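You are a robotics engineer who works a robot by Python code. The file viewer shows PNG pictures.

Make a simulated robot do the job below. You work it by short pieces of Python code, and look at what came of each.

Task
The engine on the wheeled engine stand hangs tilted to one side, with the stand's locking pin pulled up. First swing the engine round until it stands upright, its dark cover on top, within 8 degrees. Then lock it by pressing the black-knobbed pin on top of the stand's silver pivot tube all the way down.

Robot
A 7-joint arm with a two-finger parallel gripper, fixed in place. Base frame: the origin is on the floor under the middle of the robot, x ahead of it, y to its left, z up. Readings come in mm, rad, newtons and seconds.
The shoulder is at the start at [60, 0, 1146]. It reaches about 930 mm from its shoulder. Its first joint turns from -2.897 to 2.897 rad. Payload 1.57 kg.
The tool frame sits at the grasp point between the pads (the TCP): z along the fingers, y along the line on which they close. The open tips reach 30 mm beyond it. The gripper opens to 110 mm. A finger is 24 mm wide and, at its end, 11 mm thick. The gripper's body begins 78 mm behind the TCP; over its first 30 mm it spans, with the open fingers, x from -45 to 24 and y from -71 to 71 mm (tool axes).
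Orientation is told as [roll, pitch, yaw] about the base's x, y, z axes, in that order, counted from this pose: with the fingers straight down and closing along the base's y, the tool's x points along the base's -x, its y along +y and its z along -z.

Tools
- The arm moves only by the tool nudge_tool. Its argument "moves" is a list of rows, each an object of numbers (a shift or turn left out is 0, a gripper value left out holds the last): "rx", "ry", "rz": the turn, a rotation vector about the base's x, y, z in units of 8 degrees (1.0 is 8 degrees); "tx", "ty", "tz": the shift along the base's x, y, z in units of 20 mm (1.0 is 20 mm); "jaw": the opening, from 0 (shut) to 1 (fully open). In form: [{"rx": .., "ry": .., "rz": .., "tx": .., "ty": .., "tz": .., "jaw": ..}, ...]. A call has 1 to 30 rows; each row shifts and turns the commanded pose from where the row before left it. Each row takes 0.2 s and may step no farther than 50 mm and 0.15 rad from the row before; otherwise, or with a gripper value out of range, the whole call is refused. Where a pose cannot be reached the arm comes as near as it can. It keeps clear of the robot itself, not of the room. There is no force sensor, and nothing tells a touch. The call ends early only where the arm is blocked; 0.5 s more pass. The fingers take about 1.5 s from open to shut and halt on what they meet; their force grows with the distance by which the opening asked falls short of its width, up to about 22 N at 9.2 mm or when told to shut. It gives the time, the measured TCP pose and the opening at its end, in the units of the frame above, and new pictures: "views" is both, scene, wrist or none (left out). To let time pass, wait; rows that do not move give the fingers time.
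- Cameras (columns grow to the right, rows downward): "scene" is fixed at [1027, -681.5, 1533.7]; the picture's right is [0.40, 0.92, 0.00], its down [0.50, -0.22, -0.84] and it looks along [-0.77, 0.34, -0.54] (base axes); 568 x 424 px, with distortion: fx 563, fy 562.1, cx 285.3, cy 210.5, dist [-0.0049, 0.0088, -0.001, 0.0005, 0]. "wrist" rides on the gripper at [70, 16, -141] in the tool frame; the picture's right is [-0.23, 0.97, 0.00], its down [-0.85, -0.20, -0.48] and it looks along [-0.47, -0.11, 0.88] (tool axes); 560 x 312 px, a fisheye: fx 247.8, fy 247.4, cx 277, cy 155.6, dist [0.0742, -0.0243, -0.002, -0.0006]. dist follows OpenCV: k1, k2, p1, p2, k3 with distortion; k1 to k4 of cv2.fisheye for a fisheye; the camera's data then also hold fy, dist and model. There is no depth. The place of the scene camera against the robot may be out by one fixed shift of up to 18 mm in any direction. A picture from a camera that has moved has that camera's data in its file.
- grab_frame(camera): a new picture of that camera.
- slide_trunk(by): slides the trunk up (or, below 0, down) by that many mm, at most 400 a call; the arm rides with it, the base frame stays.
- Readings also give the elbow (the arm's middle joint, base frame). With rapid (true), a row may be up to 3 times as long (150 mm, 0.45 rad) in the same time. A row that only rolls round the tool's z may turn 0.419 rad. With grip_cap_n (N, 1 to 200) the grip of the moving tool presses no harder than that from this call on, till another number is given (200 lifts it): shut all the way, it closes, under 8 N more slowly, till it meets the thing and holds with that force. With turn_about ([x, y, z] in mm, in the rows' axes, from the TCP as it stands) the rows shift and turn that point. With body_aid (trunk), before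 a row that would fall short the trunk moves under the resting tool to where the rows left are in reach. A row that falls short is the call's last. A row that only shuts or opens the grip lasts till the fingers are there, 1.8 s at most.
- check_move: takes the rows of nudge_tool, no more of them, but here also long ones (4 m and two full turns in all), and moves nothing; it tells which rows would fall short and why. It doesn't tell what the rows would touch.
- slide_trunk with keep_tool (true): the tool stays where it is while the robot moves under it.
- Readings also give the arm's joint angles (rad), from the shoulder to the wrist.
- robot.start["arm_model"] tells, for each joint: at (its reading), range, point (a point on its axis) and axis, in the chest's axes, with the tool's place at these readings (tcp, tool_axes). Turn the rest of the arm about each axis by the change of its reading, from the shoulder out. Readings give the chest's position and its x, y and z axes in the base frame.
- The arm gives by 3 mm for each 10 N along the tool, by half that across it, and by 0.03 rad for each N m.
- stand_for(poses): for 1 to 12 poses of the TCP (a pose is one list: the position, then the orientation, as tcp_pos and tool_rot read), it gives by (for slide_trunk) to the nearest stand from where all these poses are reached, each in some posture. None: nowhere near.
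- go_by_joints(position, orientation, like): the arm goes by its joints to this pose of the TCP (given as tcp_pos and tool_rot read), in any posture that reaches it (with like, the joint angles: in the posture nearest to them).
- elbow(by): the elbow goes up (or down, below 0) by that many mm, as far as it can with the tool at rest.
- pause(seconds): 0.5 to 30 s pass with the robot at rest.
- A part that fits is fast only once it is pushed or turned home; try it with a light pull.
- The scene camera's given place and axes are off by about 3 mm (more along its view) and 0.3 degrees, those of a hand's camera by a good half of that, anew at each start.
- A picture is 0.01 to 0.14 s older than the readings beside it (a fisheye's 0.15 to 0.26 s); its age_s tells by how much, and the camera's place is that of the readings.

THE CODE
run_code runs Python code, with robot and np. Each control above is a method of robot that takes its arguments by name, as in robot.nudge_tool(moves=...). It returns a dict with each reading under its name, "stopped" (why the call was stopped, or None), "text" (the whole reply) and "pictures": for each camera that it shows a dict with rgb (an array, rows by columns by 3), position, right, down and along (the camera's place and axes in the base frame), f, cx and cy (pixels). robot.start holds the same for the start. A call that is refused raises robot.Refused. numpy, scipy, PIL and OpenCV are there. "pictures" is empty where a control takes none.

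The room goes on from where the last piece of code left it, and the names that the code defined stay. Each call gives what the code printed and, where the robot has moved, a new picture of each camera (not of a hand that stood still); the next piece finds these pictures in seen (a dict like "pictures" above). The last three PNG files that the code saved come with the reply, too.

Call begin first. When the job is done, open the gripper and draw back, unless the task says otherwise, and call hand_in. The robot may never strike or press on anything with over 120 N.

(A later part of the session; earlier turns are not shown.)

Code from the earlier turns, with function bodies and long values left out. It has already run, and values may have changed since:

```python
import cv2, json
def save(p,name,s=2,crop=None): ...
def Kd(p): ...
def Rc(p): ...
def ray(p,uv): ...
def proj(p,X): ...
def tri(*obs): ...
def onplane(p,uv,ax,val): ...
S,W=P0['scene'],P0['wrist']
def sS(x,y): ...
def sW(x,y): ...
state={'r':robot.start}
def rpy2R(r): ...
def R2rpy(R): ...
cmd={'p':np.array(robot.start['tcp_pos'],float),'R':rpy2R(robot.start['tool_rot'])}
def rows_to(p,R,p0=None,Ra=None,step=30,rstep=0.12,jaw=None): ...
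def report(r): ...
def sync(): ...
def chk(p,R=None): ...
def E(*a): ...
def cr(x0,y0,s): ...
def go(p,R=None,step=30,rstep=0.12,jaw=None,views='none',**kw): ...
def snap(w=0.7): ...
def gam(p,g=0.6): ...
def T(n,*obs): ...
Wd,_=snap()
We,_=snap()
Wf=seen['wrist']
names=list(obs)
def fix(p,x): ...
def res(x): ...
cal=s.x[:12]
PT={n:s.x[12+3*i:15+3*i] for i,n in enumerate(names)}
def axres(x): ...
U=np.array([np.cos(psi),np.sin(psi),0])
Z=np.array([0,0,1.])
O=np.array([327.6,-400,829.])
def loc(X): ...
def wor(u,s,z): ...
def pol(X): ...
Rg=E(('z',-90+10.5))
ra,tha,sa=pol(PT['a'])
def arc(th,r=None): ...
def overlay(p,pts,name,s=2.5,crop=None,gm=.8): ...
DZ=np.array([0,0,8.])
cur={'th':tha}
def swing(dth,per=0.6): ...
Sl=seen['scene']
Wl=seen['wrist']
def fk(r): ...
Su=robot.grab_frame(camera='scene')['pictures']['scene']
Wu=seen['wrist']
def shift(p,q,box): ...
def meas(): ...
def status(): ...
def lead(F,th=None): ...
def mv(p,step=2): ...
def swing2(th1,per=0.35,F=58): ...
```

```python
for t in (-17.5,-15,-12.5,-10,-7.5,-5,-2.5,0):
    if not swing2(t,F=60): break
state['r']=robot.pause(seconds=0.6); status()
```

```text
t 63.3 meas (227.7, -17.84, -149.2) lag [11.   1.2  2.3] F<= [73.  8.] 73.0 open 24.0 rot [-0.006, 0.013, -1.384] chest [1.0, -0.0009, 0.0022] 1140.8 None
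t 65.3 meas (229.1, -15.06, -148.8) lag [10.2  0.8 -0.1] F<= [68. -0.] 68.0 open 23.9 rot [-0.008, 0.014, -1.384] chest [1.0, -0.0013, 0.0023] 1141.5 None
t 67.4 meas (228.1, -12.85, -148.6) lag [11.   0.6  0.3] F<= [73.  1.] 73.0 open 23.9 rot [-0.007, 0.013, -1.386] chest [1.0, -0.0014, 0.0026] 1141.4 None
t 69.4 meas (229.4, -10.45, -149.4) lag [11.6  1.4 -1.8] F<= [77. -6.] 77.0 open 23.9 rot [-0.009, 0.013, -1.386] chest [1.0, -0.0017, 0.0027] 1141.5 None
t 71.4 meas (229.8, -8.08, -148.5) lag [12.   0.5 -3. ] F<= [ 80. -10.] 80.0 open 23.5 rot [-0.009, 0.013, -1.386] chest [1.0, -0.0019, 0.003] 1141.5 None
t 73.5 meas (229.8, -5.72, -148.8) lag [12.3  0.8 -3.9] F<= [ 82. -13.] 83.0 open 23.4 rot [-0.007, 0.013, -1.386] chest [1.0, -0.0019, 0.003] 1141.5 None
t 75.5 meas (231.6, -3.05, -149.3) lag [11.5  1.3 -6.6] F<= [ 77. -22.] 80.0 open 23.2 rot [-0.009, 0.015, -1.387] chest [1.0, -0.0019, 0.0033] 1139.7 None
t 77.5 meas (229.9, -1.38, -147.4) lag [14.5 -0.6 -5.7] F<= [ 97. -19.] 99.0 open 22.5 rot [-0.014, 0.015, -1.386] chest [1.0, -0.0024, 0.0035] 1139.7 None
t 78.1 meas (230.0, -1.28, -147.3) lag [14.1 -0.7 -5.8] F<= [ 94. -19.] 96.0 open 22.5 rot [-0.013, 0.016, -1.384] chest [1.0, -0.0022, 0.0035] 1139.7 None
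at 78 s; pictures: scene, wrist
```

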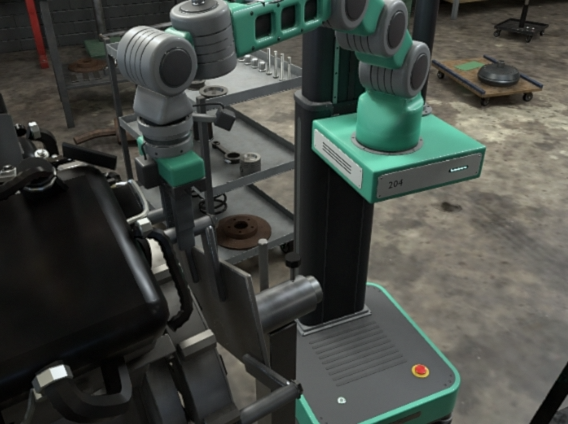

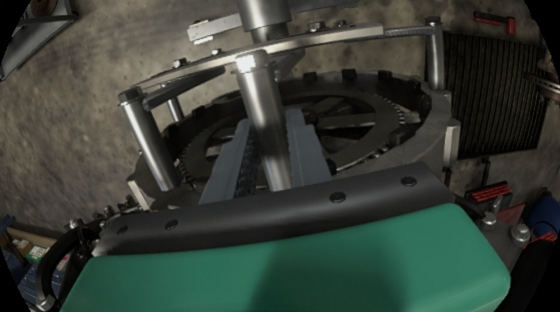

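```python
Sl2=seen['scene']; Wl2=seen['wrist']
print(state['r']['text'])
p_now=np.array(state['r']['tcp_pos'])
mv(cmd['p']+(p_now-cmd['p'])*0.5,1.5)
state['r']=robot.pause(seconds=0.6); status()
mv(p_now,1.5)
for i in range(2): state['r']=robot.pause(seconds=0.8); status()
print(state['r']['text'])
Wk,Sk=snap(0.5)
save(gam(Sk,.7),'si.png',2.5); save(gam(Wk,.7),'wi.png',2.5)
```

```text
t: 78.1
tcp_pos: [349.4, -545.8, 1066.9]
tool_rot: [-0.013, 0.016, -1.384]
opening: 22.5
joint angles: [1.061, 0.81, 0.035, 0.867, 0.086, 1.45, 0.236]
elbow: [185.0, -221.8, 1325.3]
trunk travel left (down, up): [-549.0, 41.0]
chest position: [-4.8, -0.4, 1139.7]
chest axes: [[1.0, -0.0022, 0.0035], [0.0022, 1.0, -0.0005], [-0.0035, 0.0005, 1.0]]
t 79.5 meas (230.0, -1.28, -147.3) lag [ 7.1 -0.3 -2.9] F<= [ 47. -10.] 48.0 open 22.5 rot [-0.009, 0.014, -1.38] chest [1.0, 0.001, 0.0019] 1141.2 None
t 80.1 meas (230.0, -1.28, -147.3) lag [ 7.1 -0.3 -2.9] F<= [ 47. -10.] 48.0 open 22.5 rot [-0.009, 0.011, -1.38] chest [1.0, 0.0001, 0.0017] 1141.3 None
t 81.5 meas (230.1, -1.28, -147.3) lag [ 0.   0.  -0.1] F<= [ 0. -0.] 0.0 open 22.5 rot [-0.003, 0.013, -1.381] chest [1.0, 0.0012, 0.0001] 1139.4 None
t 82.3 meas (230.1, -1.28, -147.3) lag [ 0.   0.  -0.1] F<= [ 0. -0.] 0.0 open 22.5 rot [-0.003, 0.011, -1.381] chest [1.0, 0.0004, -0.0002] 1139.5 None
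t 83.1 meas (230.1, -1.28, -147.3) lag [ 0.   0.  -0.1] F<= [ 0. -0.] 0.0 open 22.5 rot [-0.003, 0.011, -1.381] chest [1.0, 0.0001, -0.0002] 1139.5 None
t: 83.1
tcp_pos: [349.4, -545.8, 1067.0]
tool_rot: [-0.003, 0.011, -1.381]
opening: 22.5
joint angles: [1.084, 0.785, 0.042, 0.892, 0.005, 1.433, 0.291]
elbow: [178.6, -222.1, 1330.3]
trunk travel left (down, up): [-549.0, 41.0]
chest position: [1.7, 0.4, 1139.5]
chest axes: [[1.0, 0.0001, -0.0002], [-0.0001, 1.0, -0.0007], [0.0002, 0.0007, 1.0]]
rest [349.4, -545.8, 1067.0] [-0.003, 0.011, -1.381] 22.5
at 84 s; pictures: scene, wrist, si.png, wi.png
```

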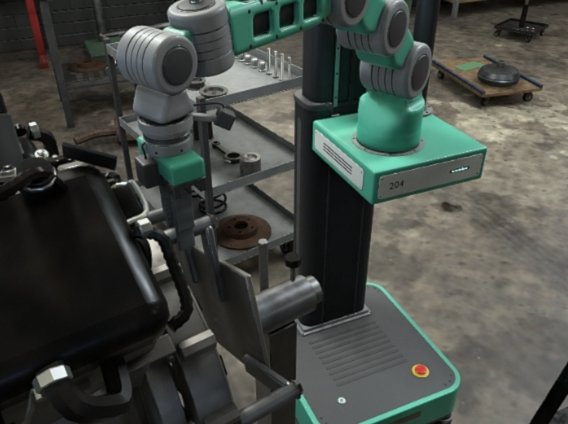

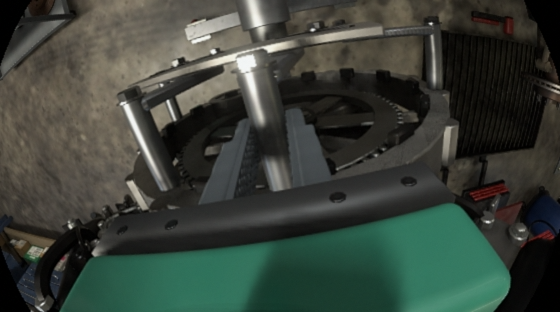

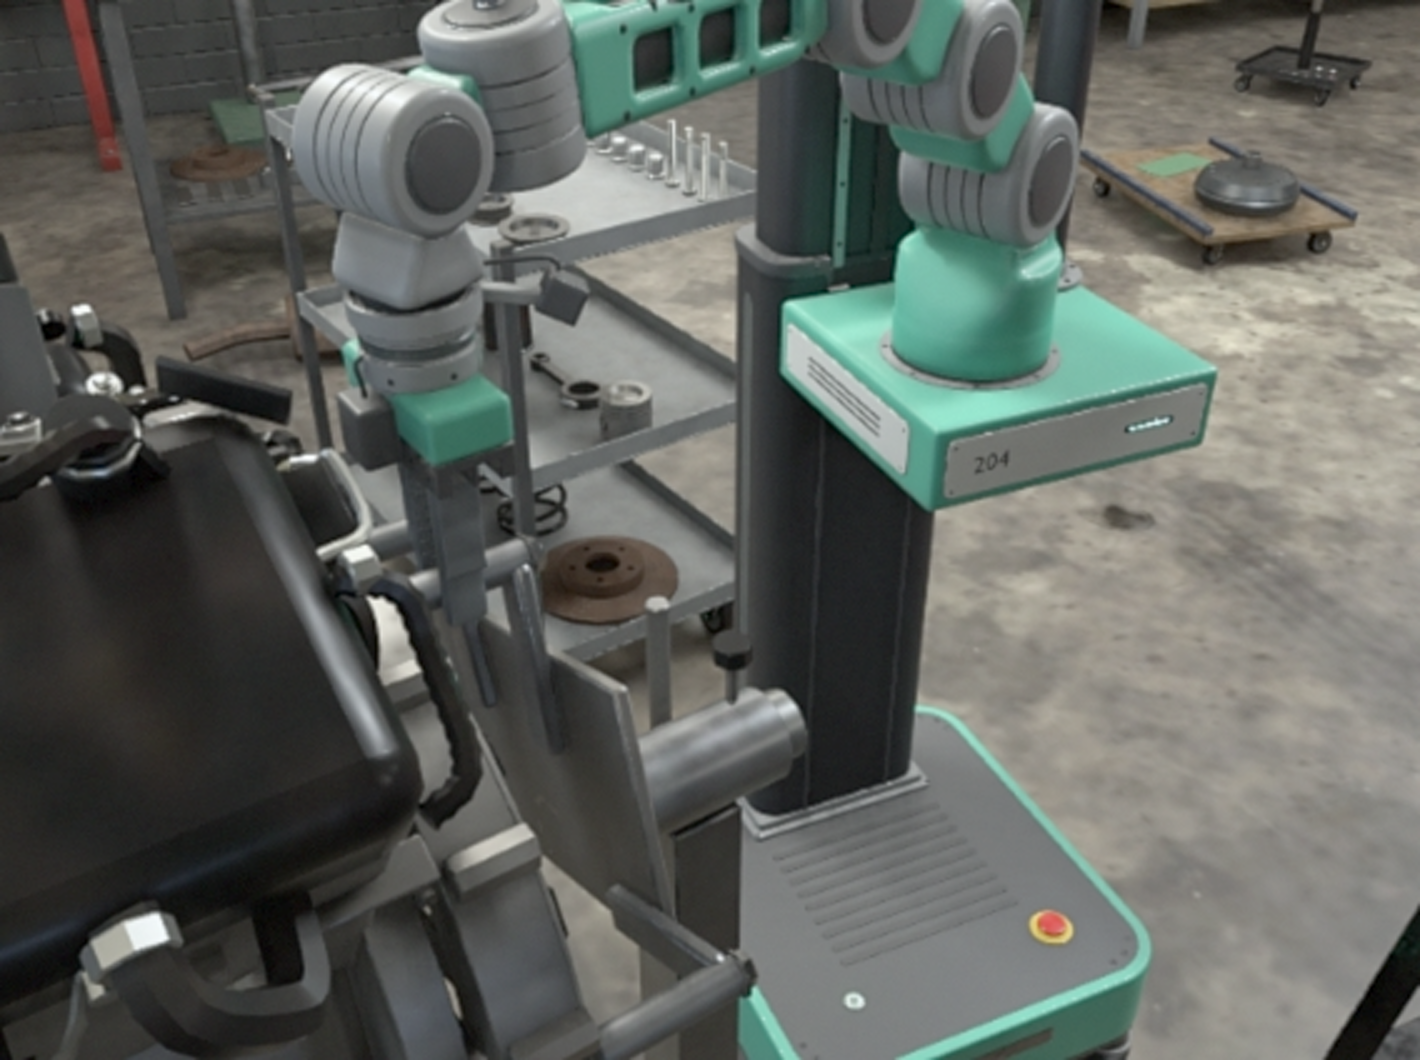

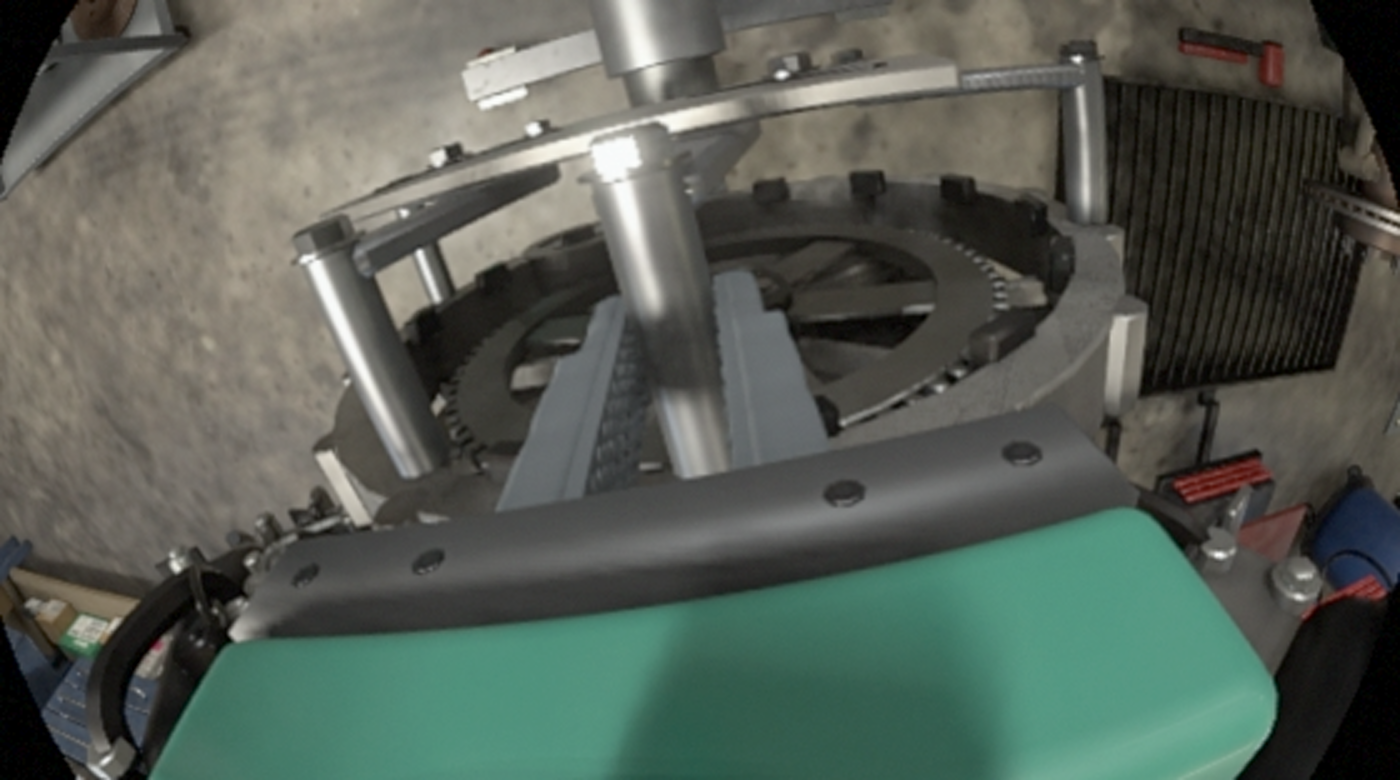

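```python
th0=meas()[1]; l0=loc(state['r']['tcp_pos']); sg=l0[1]
dz0=l0[2]-ra*np.cos(np.radians(th0)); print(th0,dz0)
def meas():
    l=loc(state['r']['tcp_pos']); th=np.degrees(np.arcsin(l[0]/ra))
    return round(float(l[2]-ra*np.cos(np.radians(th))),1),round(float(th),2),round(float(l[1]),1)
def lead(F,th):
    t=np.radians(th)
    return arc(th)+Z*(dz0+12*np.radians(th-th0))+(U*np.cos(t)-Z*np.sin(t))*F*.15
for F in (55,70,82):
    mv(lead(F,th0),1.5); state['r']=robot.pause(seconds=0.5); status()
    if meas()[1]>th0+0.5: break
```

```text
-1.28 13.955920168681843
t 85.1 meas (14.1, -1.29, -147.4) lag [8.3 0.1 0.1] F<= [55.  0.] 55.0 open 22.5 rot [-0.008, 0.012, -1.382] chest [1.0, -0.0018, 0.0018] 1139.6 None
t 85.6 meas (14.1, -1.29, -147.4) lag [8.3 0.1 0.1] F<= [55.  0.] 55.0 open 22.5 rot [-0.008, 0.012, -1.382] chest [1.0, -0.0009, 0.0019] 1139.6 None
t 86.2 meas (14.8, -1.15, -148.4) lag [10.   1.  -0.7] F<= [67. -2.] 67.0 open 22.5 rot [-0.01, 0.012, -1.382] chest [1.0, -0.0007, 0.0021] 1139.6 None
t 86.7 meas (14.8, -1.15, -148.4) lag [10.   1.  -0.7] F<= [67. -2.] 67.0 open 22.5 rot [-0.01, 0.012, -1.382] chest [1.0, -0.0006, 0.0022] 1139.6 None
t 87.2 meas (14.8, -1.13, -148.4) lag [11.7  1.  -0.6] F<= [78. -2.] 78.0 open 22.5 rot [-0.01, 0.012, -1.384] chest [1.0, -0.0009, 0.0025] 1139.7 None
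t 87.7 meas (14.8, -1.13, -148.4) lag [11.7  1.  -0.6] F<= [78. -2.] 78.0 open 22.5 rot [-0.012, 0.013, -1.386] chest [1.0, -0.001, 0.0026] 1139.6 None
at 88 s; pictures: scene, wrist
```

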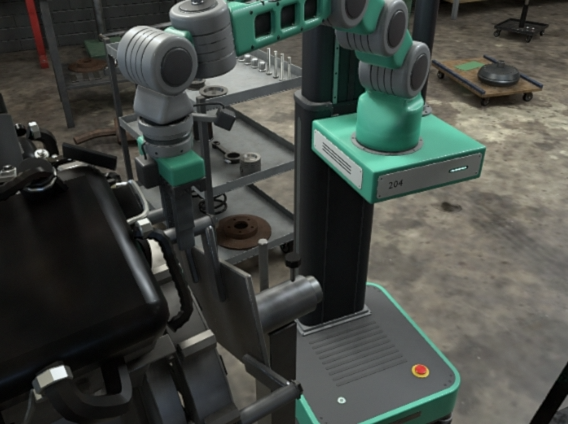

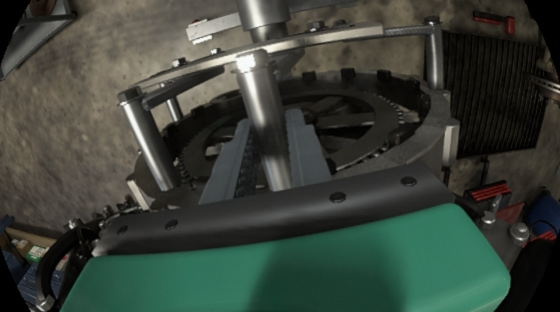

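```python
mv(np.array(state['r']['tcp_pos']),1.5)
state['r']=robot.pause(seconds=0.5); status()
r=robot.nudge_tool(moves=[{'jaw':0.55}]); report(r)
r=robot.pause(seconds=1.0); report(r)
go(cmd['p']+[0,0,110],Rg,step=12)
Wm,Sm=snap()
def rot(X,d):
    l=loc(X); t=np.radians(d); return wor(l[0]*np.cos(t)+l[2]*np.sin(t),l[1],-l[0]*np.sin(t)+l[2]*np.cos(t))
overlay(Wm,[rot(PT[n],28.1) for n in names[2:]],'wi.png')
save(gam(Wf,.6),'wf.png',4,(100,0,420,230))
save(gam(Wd,.6),'wd.png',5,(130,0,380,210))
```

```text
t 89.6 meas (14.8, -1.13, -148.5) lag [0.  0.1 0. ] F<= [0. 0.] 0.0 open 22.5 rot [-0.008, 0.013, -1.382] chest [1.0, 0.0021, -0.0002] 1141.2 None
t 90.1 meas (14.8, -1.13, -148.5) lag [0.  0.1 0. ] F<= [0. 0.] 0.0 open 22.5 rot [-0.006, 0.012, -1.38] chest [1.0, 0.0009, -0.0004] 1141.2 None
t 91.1 tcp [350.3, -550.9, 1069.8] rot [0.001, 0.0, -1.388] open 61.0 stopped None q [1.089, 0.777, 0.045, 0.895, -0.01, 1.421, 0.309] elbow [174.7, -222.6, 1331.5] chest z 1141.3
t 92.1 tcp [350.6, -550.7, 1069.6] rot [0.003, 0.0, -1.388] open 61.0 stopped None q [1.089, 0.777, 0.045, 0.895, -0.012, 1.419, 0.311] elbow [174.7, -222.6, 1331.5] chest z 1141.3
t 94.4 tcp [349.5, -548.4, 1182.2] rot [0.003, -0.002, -1.388] open 61.0 stopped None q [1.086, 0.93, -0.127, 0.576, 0.009, 1.758, 0.293] elbow [182.9, -232.8, 1317.8] chest z 1143.2
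rest [349.5, -548.3, 1181.8] [0.003, 0.0, -1.388] 61.0
at 95 s; pictures: scene, wrist, wi.png, wf.png, wd.png
```

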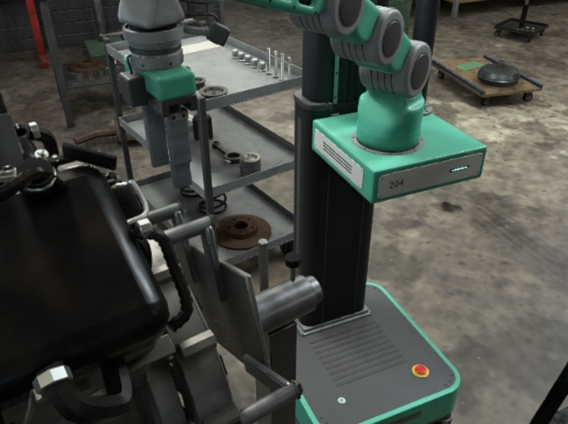

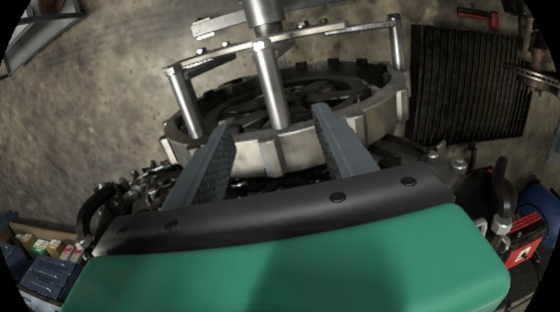

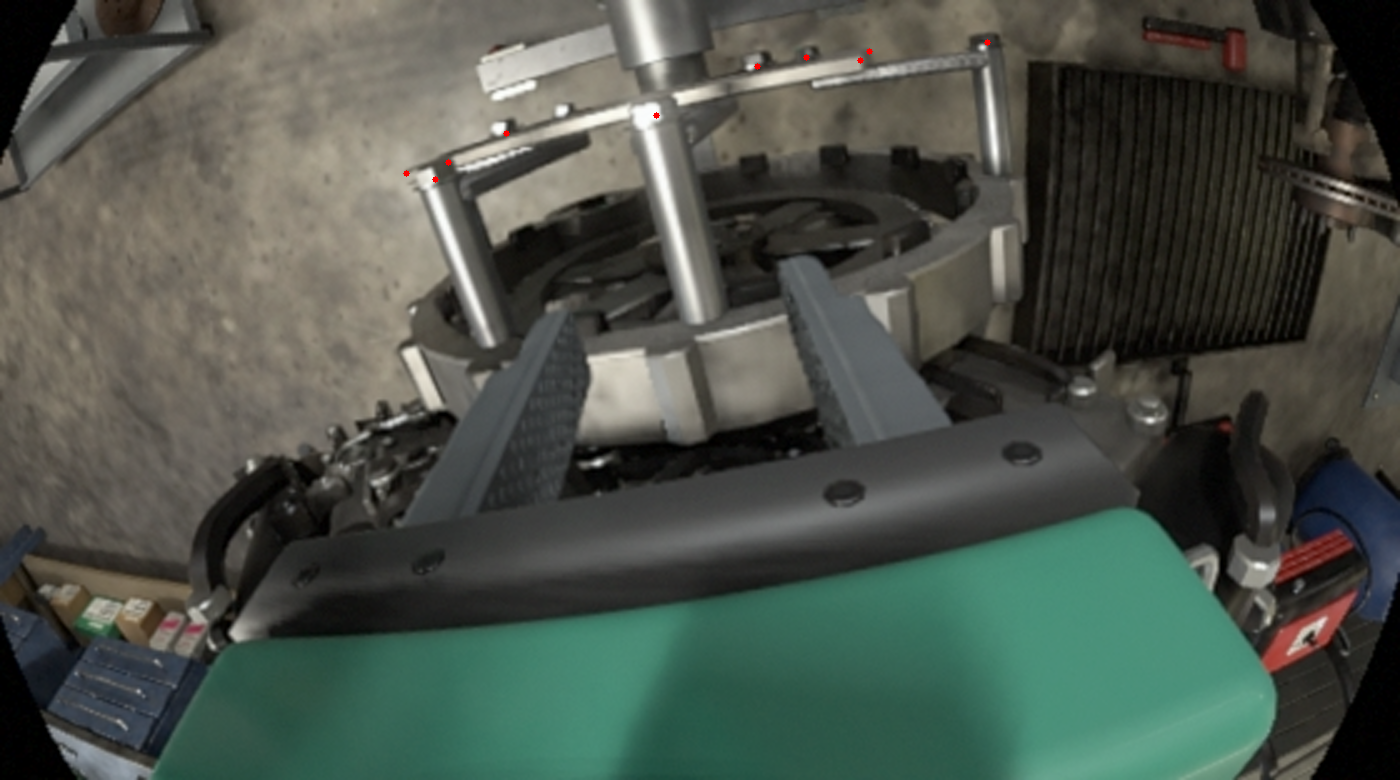

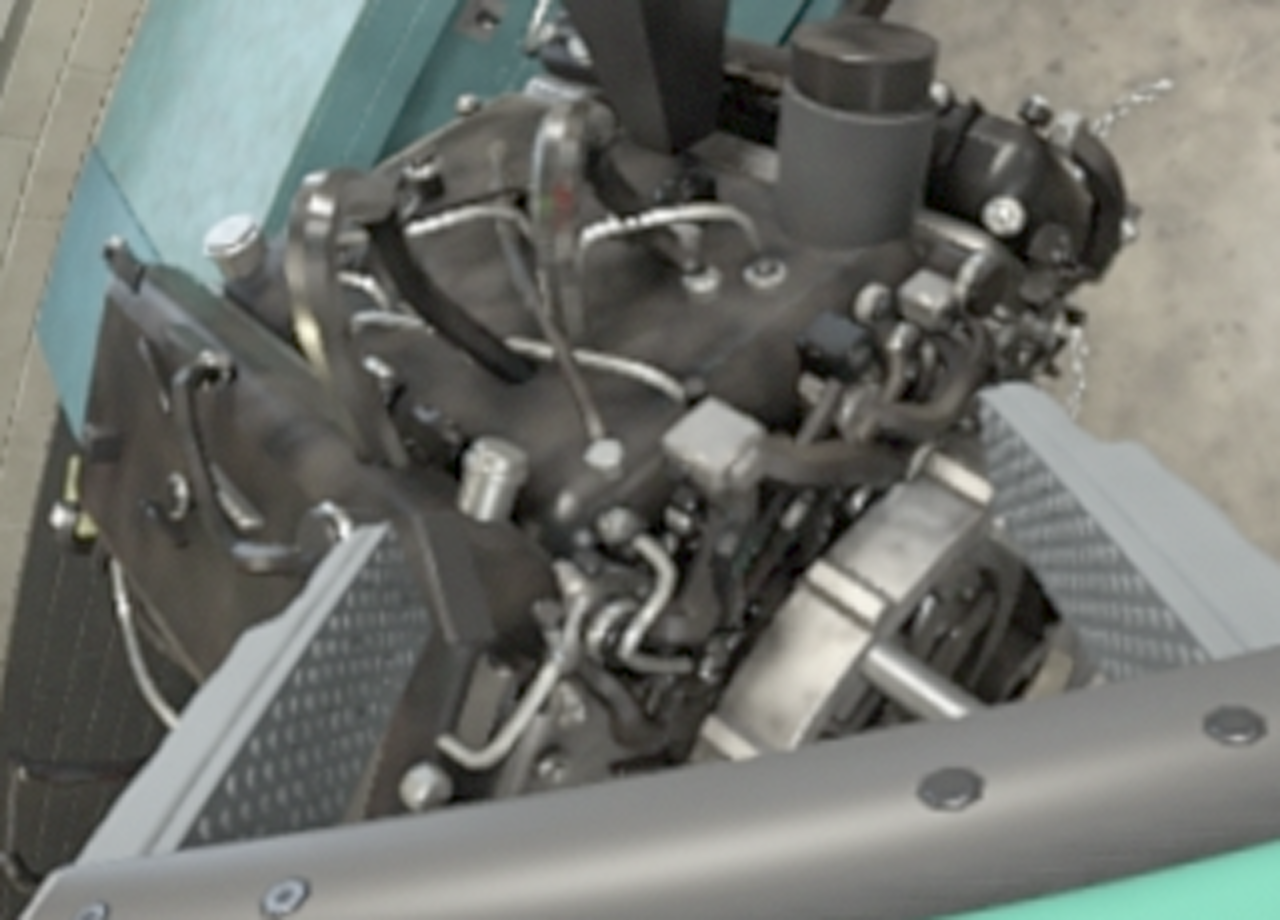

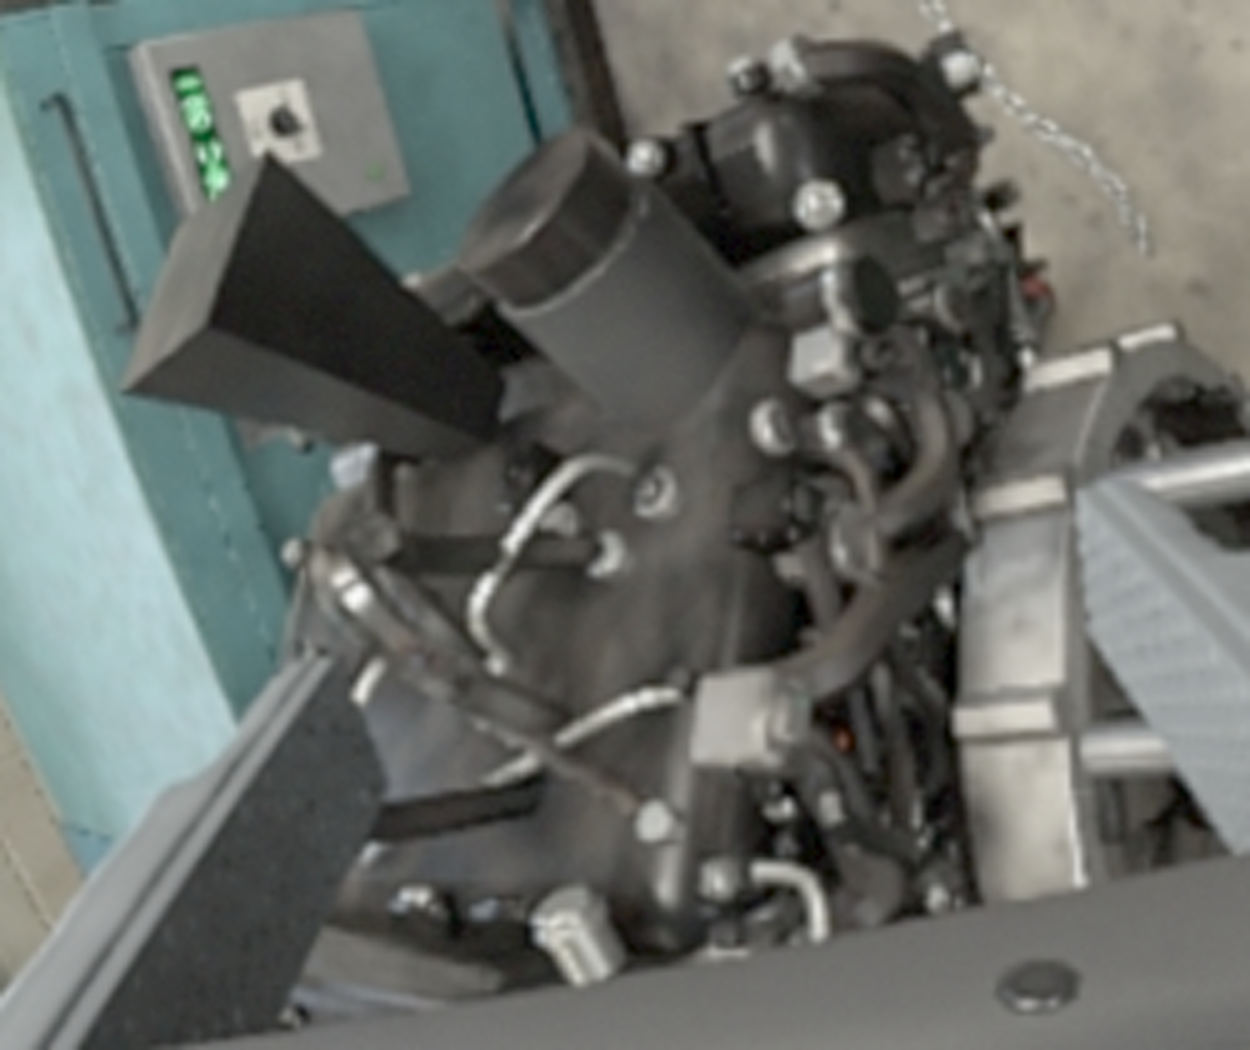

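```python
f_=cr(100,0,4); d_=cr(130,0,5); w_=cr(0,0,4); e_=cr(0,0,2.5)
def T2(n,*ob):
    X,e=tri(*[(fix(p,cal),uv) for p,uv in ob]); print(n,X,e,'upright',loc(rot(X,44.9)).round(0),'now',rot(X,27.8).round(0)); return X
cap=T2('cap top',(Wf,f_(865,42)),(Wd,d_(527,195)),(W,w_(133,185)))
sh=T2('shoulder',(Wf,f_(856,103)),(Wd,d_(570,240)),(W,w_(185,225)))
box=T2('box',(Wf,f_(712,433)),(Wd,d_(725,720)),(W,w_(345,625)),(We,e_(688,420)))
T2('bolt',(Wf,f_(603,456)),(Wd,d_(655,820)),(W,w_(298,768)),(We,e_(655,364)))
T2('ring',(Wf,f_(765,270)),(Wd,d_(655,490)),(W,w_(273,443)),(We,e_(797,397)))
T2('vc bolt',(Wf,f_(1003,215)),(Wd,d_(822,203)),(W,w_(408,148)))
T2('vc nut',(Wf,f_(1068,125)),(Wd,d_(790,62)),(W,w_(375,28)))
T2('funnel',(Wd,d_(212,325)),(We,e_(945,215)))
T2('funnel2',(Wd,d_(268,152)),(We,e_(1012,265)))
T2('funnel3',(Wd,d_(122,390)),(We,e_(932,155)))
T2('loop',(Wd,d_(350,590)),(We,e_(815,245)),(Wf,f_(555,125)))
for p,R in [([180,-520,1330],E(('x',-35))),([150,-540,1330],E(('x',-40),('z',10)))]:
    chk(p,R)
```

```text
cap top [ -11.3 -818.4 1044.5] [1.6, 0.8, 0.9] upright [-138. -350.  442.] now [ 134. -791. 1211.]
shoulder [  15.6 -816.3 1024.4] [5.1, 3.5, 2.4] upright [-133. -352.  409.] now [ 149. -792. 1180.]
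box [ 188.7 -700.8 1136.5] [2.5, 2.9, 3.0, 5.1] upright [  81. -270.  353.] now [ 351. -671. 1190.]
bolt [ 222.2 -730.4 1161.5] [1.0, 0.5, 0.4, 0.4] upright [ 119. -306.  351.] now [ 393. -699. 1200.]
ring [ 125.9 -783.  1052.9] [1.3, 0.7, 2.5, 3.3] upright [ -32. -340.  348.] now [ 259. -758. 1152.]
vc bolt [  23.6 -735.1  946.5] [2.1, 1.0, 1.8] upright [-172. -274.  337.] now [ 118. -718. 1101.]
vc nut [ -43.6 -740.1  936.9] [1.1, 0.9, 1.2] upright [-226. -267.  378.] now [  54. -722. 1124.]
funnel [   2.4 -944.2 1135.8] [1.5, 1.5] upright [ -80. -476.  513.] now [ 191. -909. 1296.]
funnel2 [ -69.1 -942.3 1078. ] [0.1, 0.1] upright [-171. -461.  521.] now [ 101. -911. 1277.]
funnel3 [   16.  -1000.9  1163. ] [0.2, 0.2] upright [ -59. -534.  530.] now [ 216. -964. 1318.]
loop [ 111.2 -835.1 1188.2] [3.4, 0.8, 3.2] upright [  47. -388.  461.] now [ 309. -798. 1283.]
would fall short: row 9, 10 (row 9: joint 4, 5 at its end (1 is at the shoulder); short by 14.0 mm and 0.105 rad; another posture of the arm reaches the last pose; with body_aid the robot looks for a place from which the rows are in reach)
would fall short: row 8, 9, 10, 11, 12 (row 8: joint 4, 5 at its end (1 is at the shoulder); short by 7.0 mm and 0.052 rad; another posture of the arm reaches the last pose; with body_aid the robot looks for a place from which the rows are in reach)
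at 95 s; pictures: scene, wrist
```

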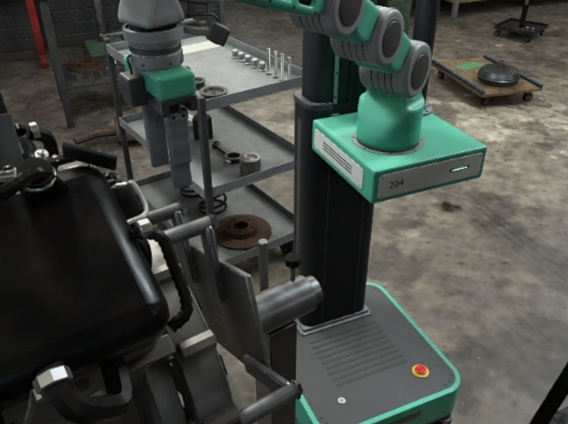

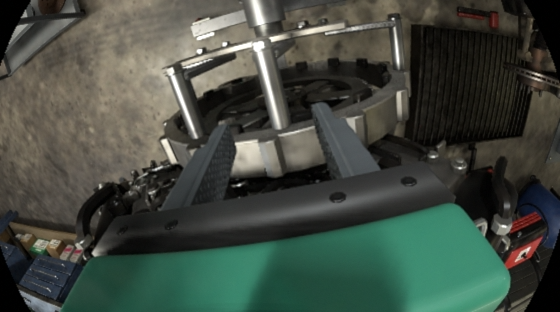

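```python
sync()
Rp=E(('z',-90),('x',-60),('z',10.5))
def eng(u,s,z,tilt): return rot(wor(u,s,z),tilt)
tg=eng(-208,-350,425,-17); print(tg,Rp[:,2])
p1=np.array([200,-520,1260.]); p2=tg-Rp[:,2]*150
rows=rows_to(p1,E(('z',-90),('x',-20),('z',10.5)))+rows_to(p2,Rp,p0=p1,Ra=E(('z',-90),('x',-20),('z',10.5)))
print(p2,robot.check_move(moves=rows)['text'])
rows+=rows_to(tg,Rp,p0=p2,Ra=Rp,step=50)+rows_to(eng(-180,-350,425,0),Rp,p0=tg,Ra=Rp,step=50)
print(len(rows),robot.check_move(moves=rows)['text'])
```

```text
[  73.62457104 -803.03215647 1174.6162067 ] [ 0.15782059 -0.85152373 -0.5       ]
[  49.95148186 -675.30359722 1249.6162067 ] would fall short: row 7, 8, 9, 10, 11, 12, 13, 14 (row 7: joint 4, 5 at its end (1 is at the shoulder); short by 7.0 mm and 0.035 rad; another posture of the arm reaches the last pose; with body_aid the robot looks for a place from which the rows are in reach)
22 would fall short: row 7, 8, 9, 10, 11, 12, 13, 14, 21, 22 (row 7: joint 4, 5 at its end (1 is at the shoulder); short by 7.0 mm and 0.035 rad; another posture of the arm reaches the last pose; with body_aid the robot looks for a place from which the rows are in reach)
at 95 s; pictures: scene, wrist
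```

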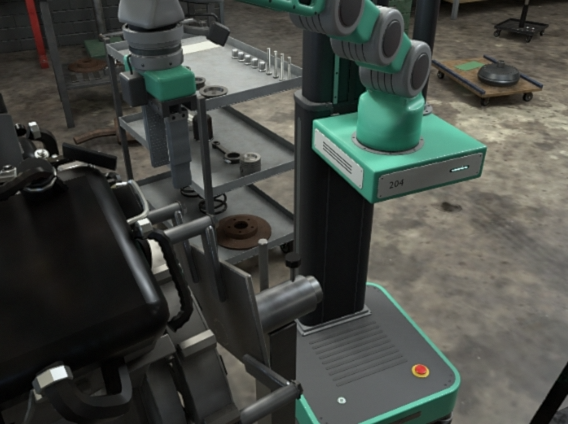

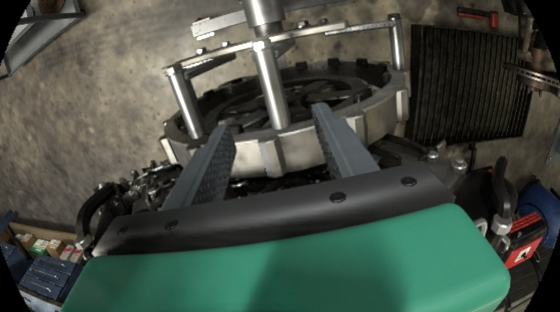

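```python
def Rarm(p,tilt): return E(('z',-90),('x',-tilt),('z',np.degrees(np.arctan2(p[0]-60,-p[1]))))
def path(wps,step=40):
    rows=[];p=cmd['p'];R=cmd['R']
    for q,Rq in wps: rows+=rows_to(q,Rq,p0=p,Ra=R,step=step,rstep=.14); p,R=np.array(q),Rq
    return rows
p0=np.array([120,-520,1230.]); p1=np.array([70,-570,1290.]); p2=tg-Rarm(tg,60)[:,2]*150; te=eng(-180,-350,425,0)
wps=[(p0,Rarm(p0,0)),(p1,Rarm(p1,35)),(p2,Rarm(p2,60)),(tg,Rarm(tg,60)),(te,Rarm(te,60))]
rows=path(wps,50); print(len(rows),p2,te); print(robot.check_move(moves=rows)['text'])
```

```text
21 [  71.42088717 -673.14703886 1249.6162067 ] [ 214.39655056 -776.94161224 1254.        ]
every row is in reach
at 95 s; pictures: scene, wrist
```

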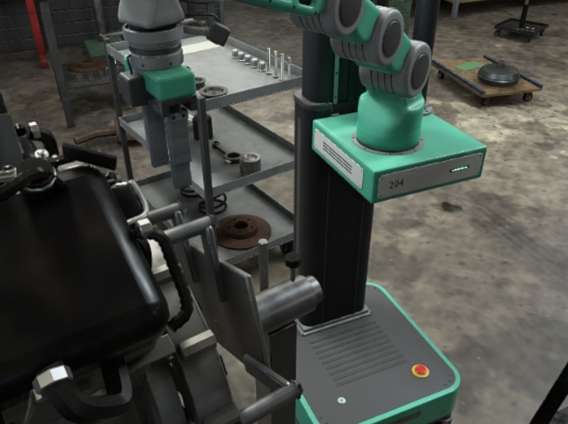

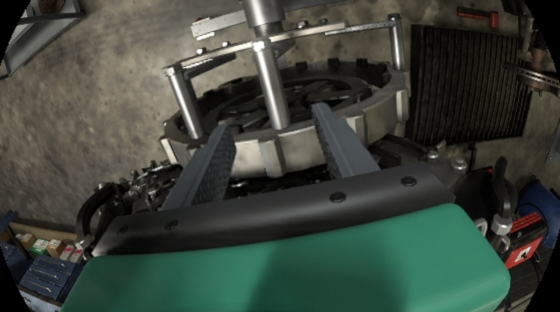

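```python
go(p0,Rarm(p0,0)); go(p1,Rarm(p1,35))
p15=tg-Rarm(tg,60)[:,2]*210
go(p15,Rarm(p15,60),jaw=1.0)
Wn,Sn=snap()
cyl=[eng(-138+44*np.cos(t),-350+44*np.sin(t),z,-17) for t in np.linspace(0,2*np.pi,12,endpoint=False) for z in (442,410,350)]
overlay(Wn,cyl+[tg],'wi.png',gm=.6)
```

```text
t 97.1 tcp [121.3, -523.7, 1226.3] rot [0.001, 0.004, -1.452] open 61.0 stopped None q [1.456, 0.414, 0.005, 1.105, 0.002, 1.623, -0.005] elbow [79.9, -158.9, 1414.0] chest z 1143.2
t 98.7 tcp [69.7, -571.0, 1286.4] rot [-0.006, -0.608, -1.554] open 61.0 stopped None q [1.546, 0.035, 0.091, 1.447, 0.014, 0.96, -0.007] elbow [61.2, -61.5, 1448.6] chest z 1143.2
t 100.0 tcp [70.4, -623.3, 1275.8] rot [-0.001, -1.046, -1.557] open 110.0 stopped None q [1.552, -0.086, 0.223, 1.67, 0.003, 0.288, 0.002] elbow [61.5, -45.0, 1447.8] chest z 1143.2
rest [70.3, -623.2, 1275.6] [-0.001, -1.046, -1.557] 110.0
at 101 s; pictures: scene, wrist, wi.png
```

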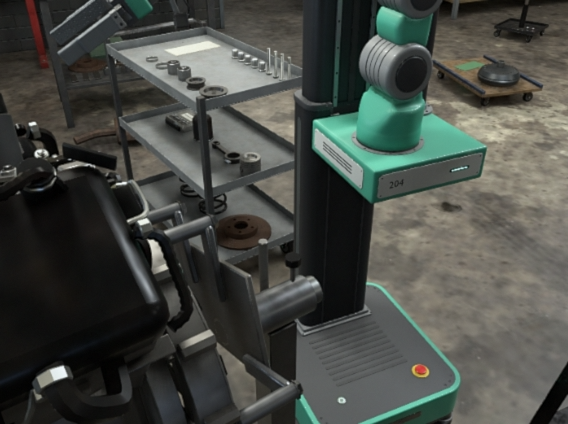

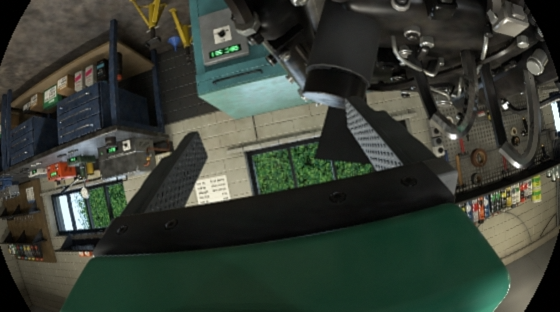

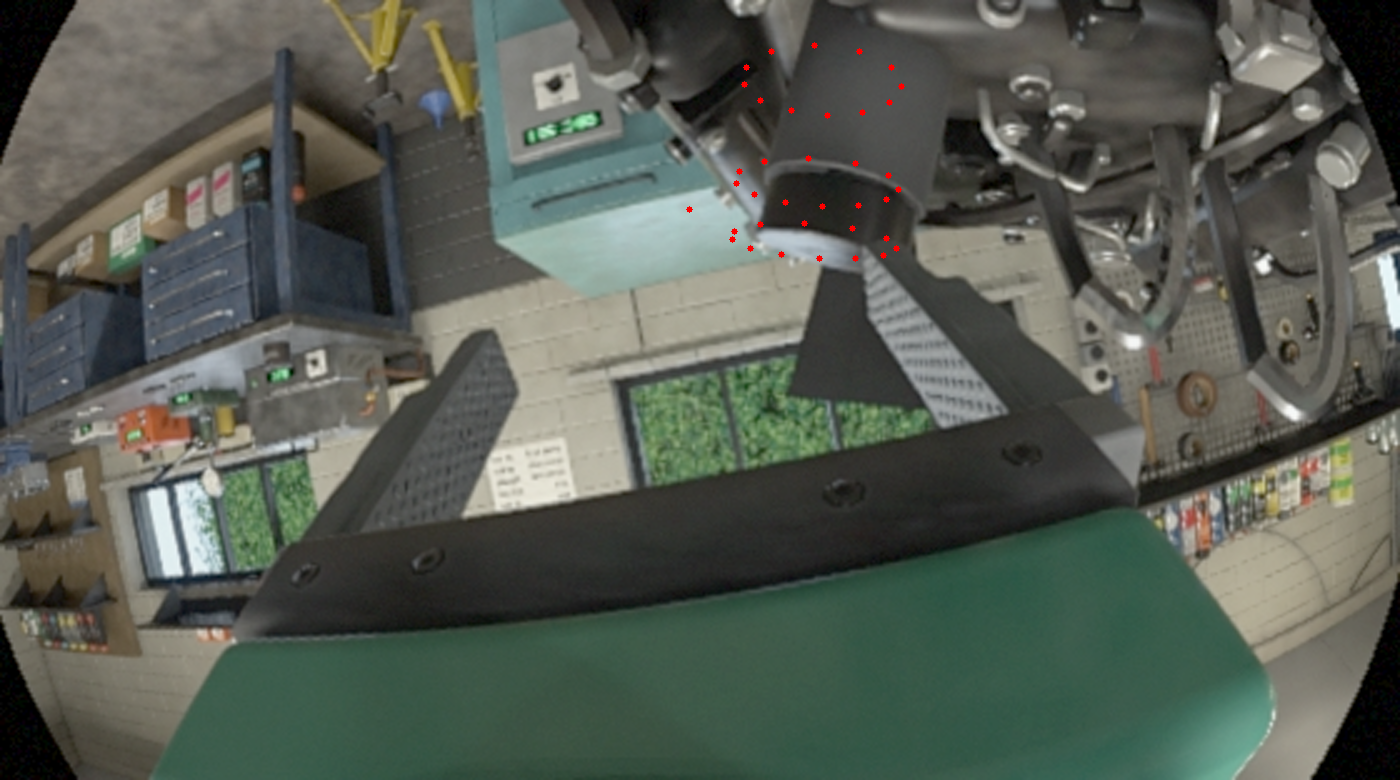

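```python
tg=eng(-200,-350,428,-17)
p3=tg-Rarm(tg,60)[:,2]*100
r=robot.nudge_tool(moves=[{'jaw':0}])
go(p3,Rarm(tg,60),step=12)
Wo,So=snap()
save(gam(Wn,.55),'wn.png',5,(200,0,440,180)); save(gam(Wo,.55),'wo.png',5,(200,0,440,180)); save(gam(So,.6),'so.png',5,(0,0,200,220))
```

```text
t 105.0 tcp [78.4, -719.1, 1224.5] rot [0.0, -1.045, -1.549] open 0.2 stopped None q [1.543, 0.248, 0.225, 1.384, 0.005, 0.241, 0.002] elbow [65.3, -139.8, 1417.9] chest z 1143.2
rest [78.1, -717.7, 1224.6] [0.0, -1.045, -1.549] 0.2
at 106 s; pictures: scene, wrist, wn.png, wo.png, so.png
```

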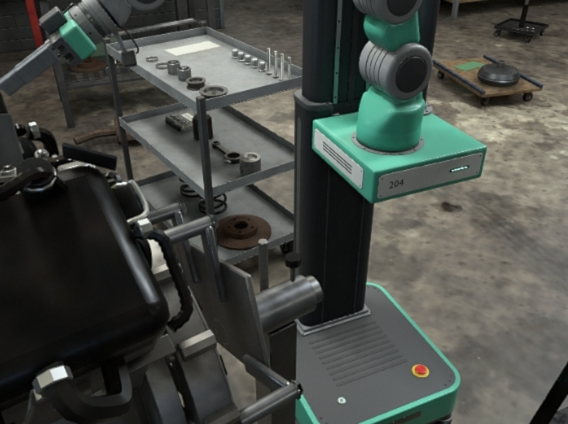

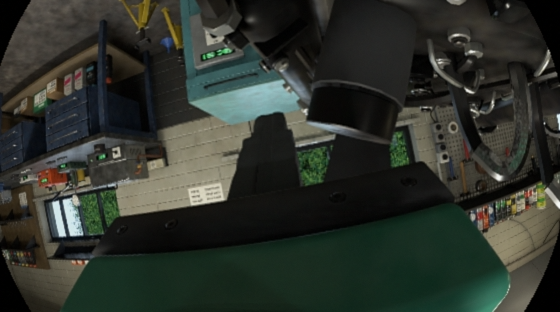

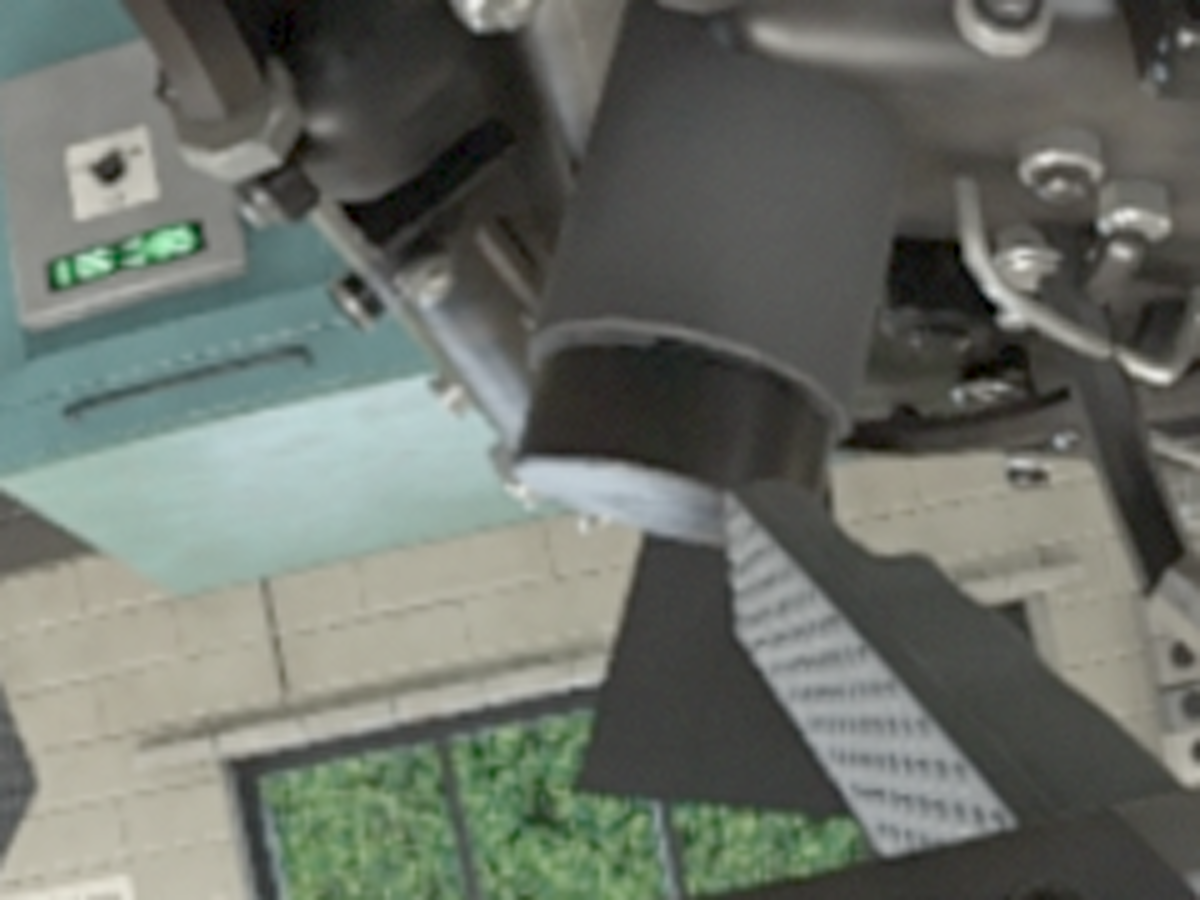

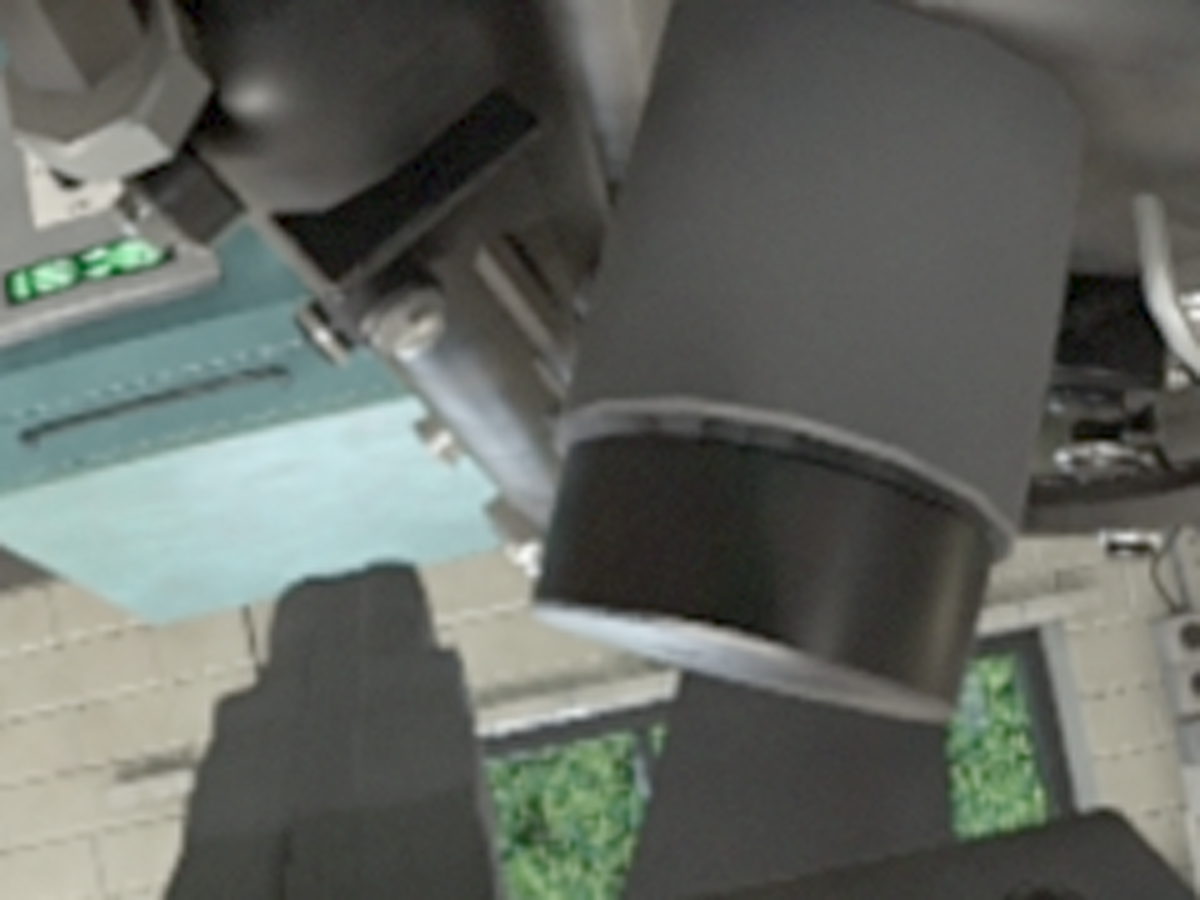

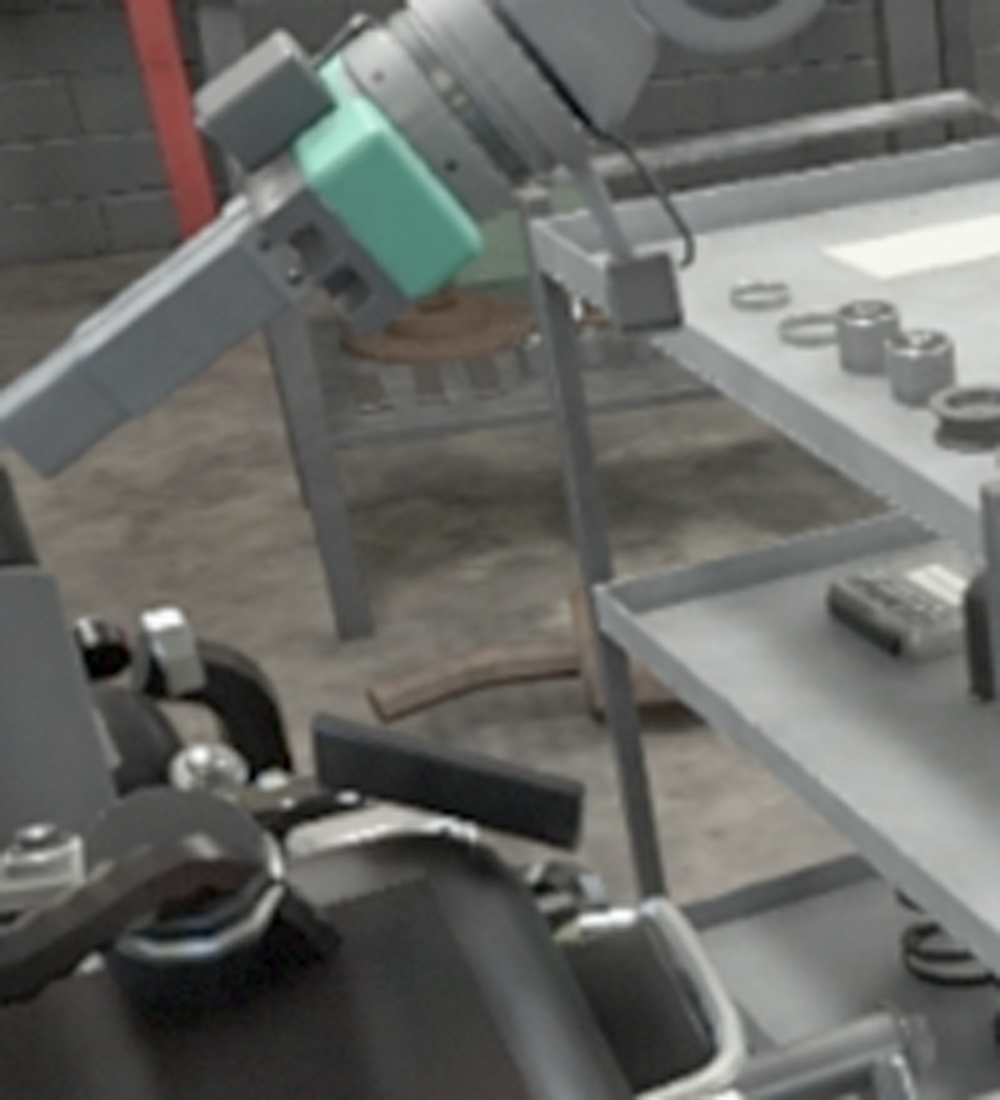

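```python
n_=cr(200,0,5)
def T3(n,*ob):
    X,e=tri(*[(fix(p,cal),uv) for p,uv in ob]); print(n,X,e,'upright',loc(rot(X,17)).round(0)); return X
T3('cap -u edge',(Wn,n_(517,462)),(Wo,n_(535,605)))
T3('shoulder -u',(Wn,n_(530,355)),(Wo,n_(558,430)))
T3('shoulder +u',(Wn,n_(848,428)),(Wo,n_(1015,550)))
T3('ball',(Wn,n_(428,282)),(Wo,n_(408,320)))
T3('nut',(Wn,n_(240,140)),(Wo,n_(110,110)),(So,cr(0,0,5)(165,645)))
T3('blackbolt',(Wn,n_(280,195)),(Wo,n_(185,195)),(So,cr(0,0,5)(102,650)))
# cap centre, also from the earlier views turned with the engine
def turned(p,d):
    q=dict(fix(p,cal)); q['position']=rot(q['position'],d)
    for k in ('right','down','along'): q[k]=rot(O+q[k],d)-O
    return q
X,e=tri((turned(Wf,27.8),f_(865,42)),(turned(Wd,27.8),d_(527,195)),(turned(W,27.8),w_(133,185)),(fix(Wo,cal),n_(742,662))); print(X,e,loc(rot(X,17)))
```

```text
cap -u edge [ 106.2 -768.9 1205. ] [0.1, 0.1] upright [-163. -322.  443.]
shoulder -u [ 119.  -795.6 1168.4] [0.7, 0.7] upright [-166. -351.  406.]
shoulder +u [ 191.1 -769.2 1212.2] [0.5, 0.5] upright [ -81. -338.  425.]
ball [  96.8 -842.6 1120. ] [0.2, 0.2] upright [-209. -393.  368.]
nut [  60.3 -717.9 1128.2] [1.3, 0.6, 0.7] upright [-219. -264.  380.]
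blackbolt [  65.6 -737.5 1133.4] [2.0, 0.3, 1.9] upright [-216. -284.  384.]
[ 140.5 -780.1 1219.2] [2.5, 2.4, 2.4, 1.5] [-128.08612453 -339.63892355  447.18878152]
at 106 s; pictures: none, as the robot has not moved
```

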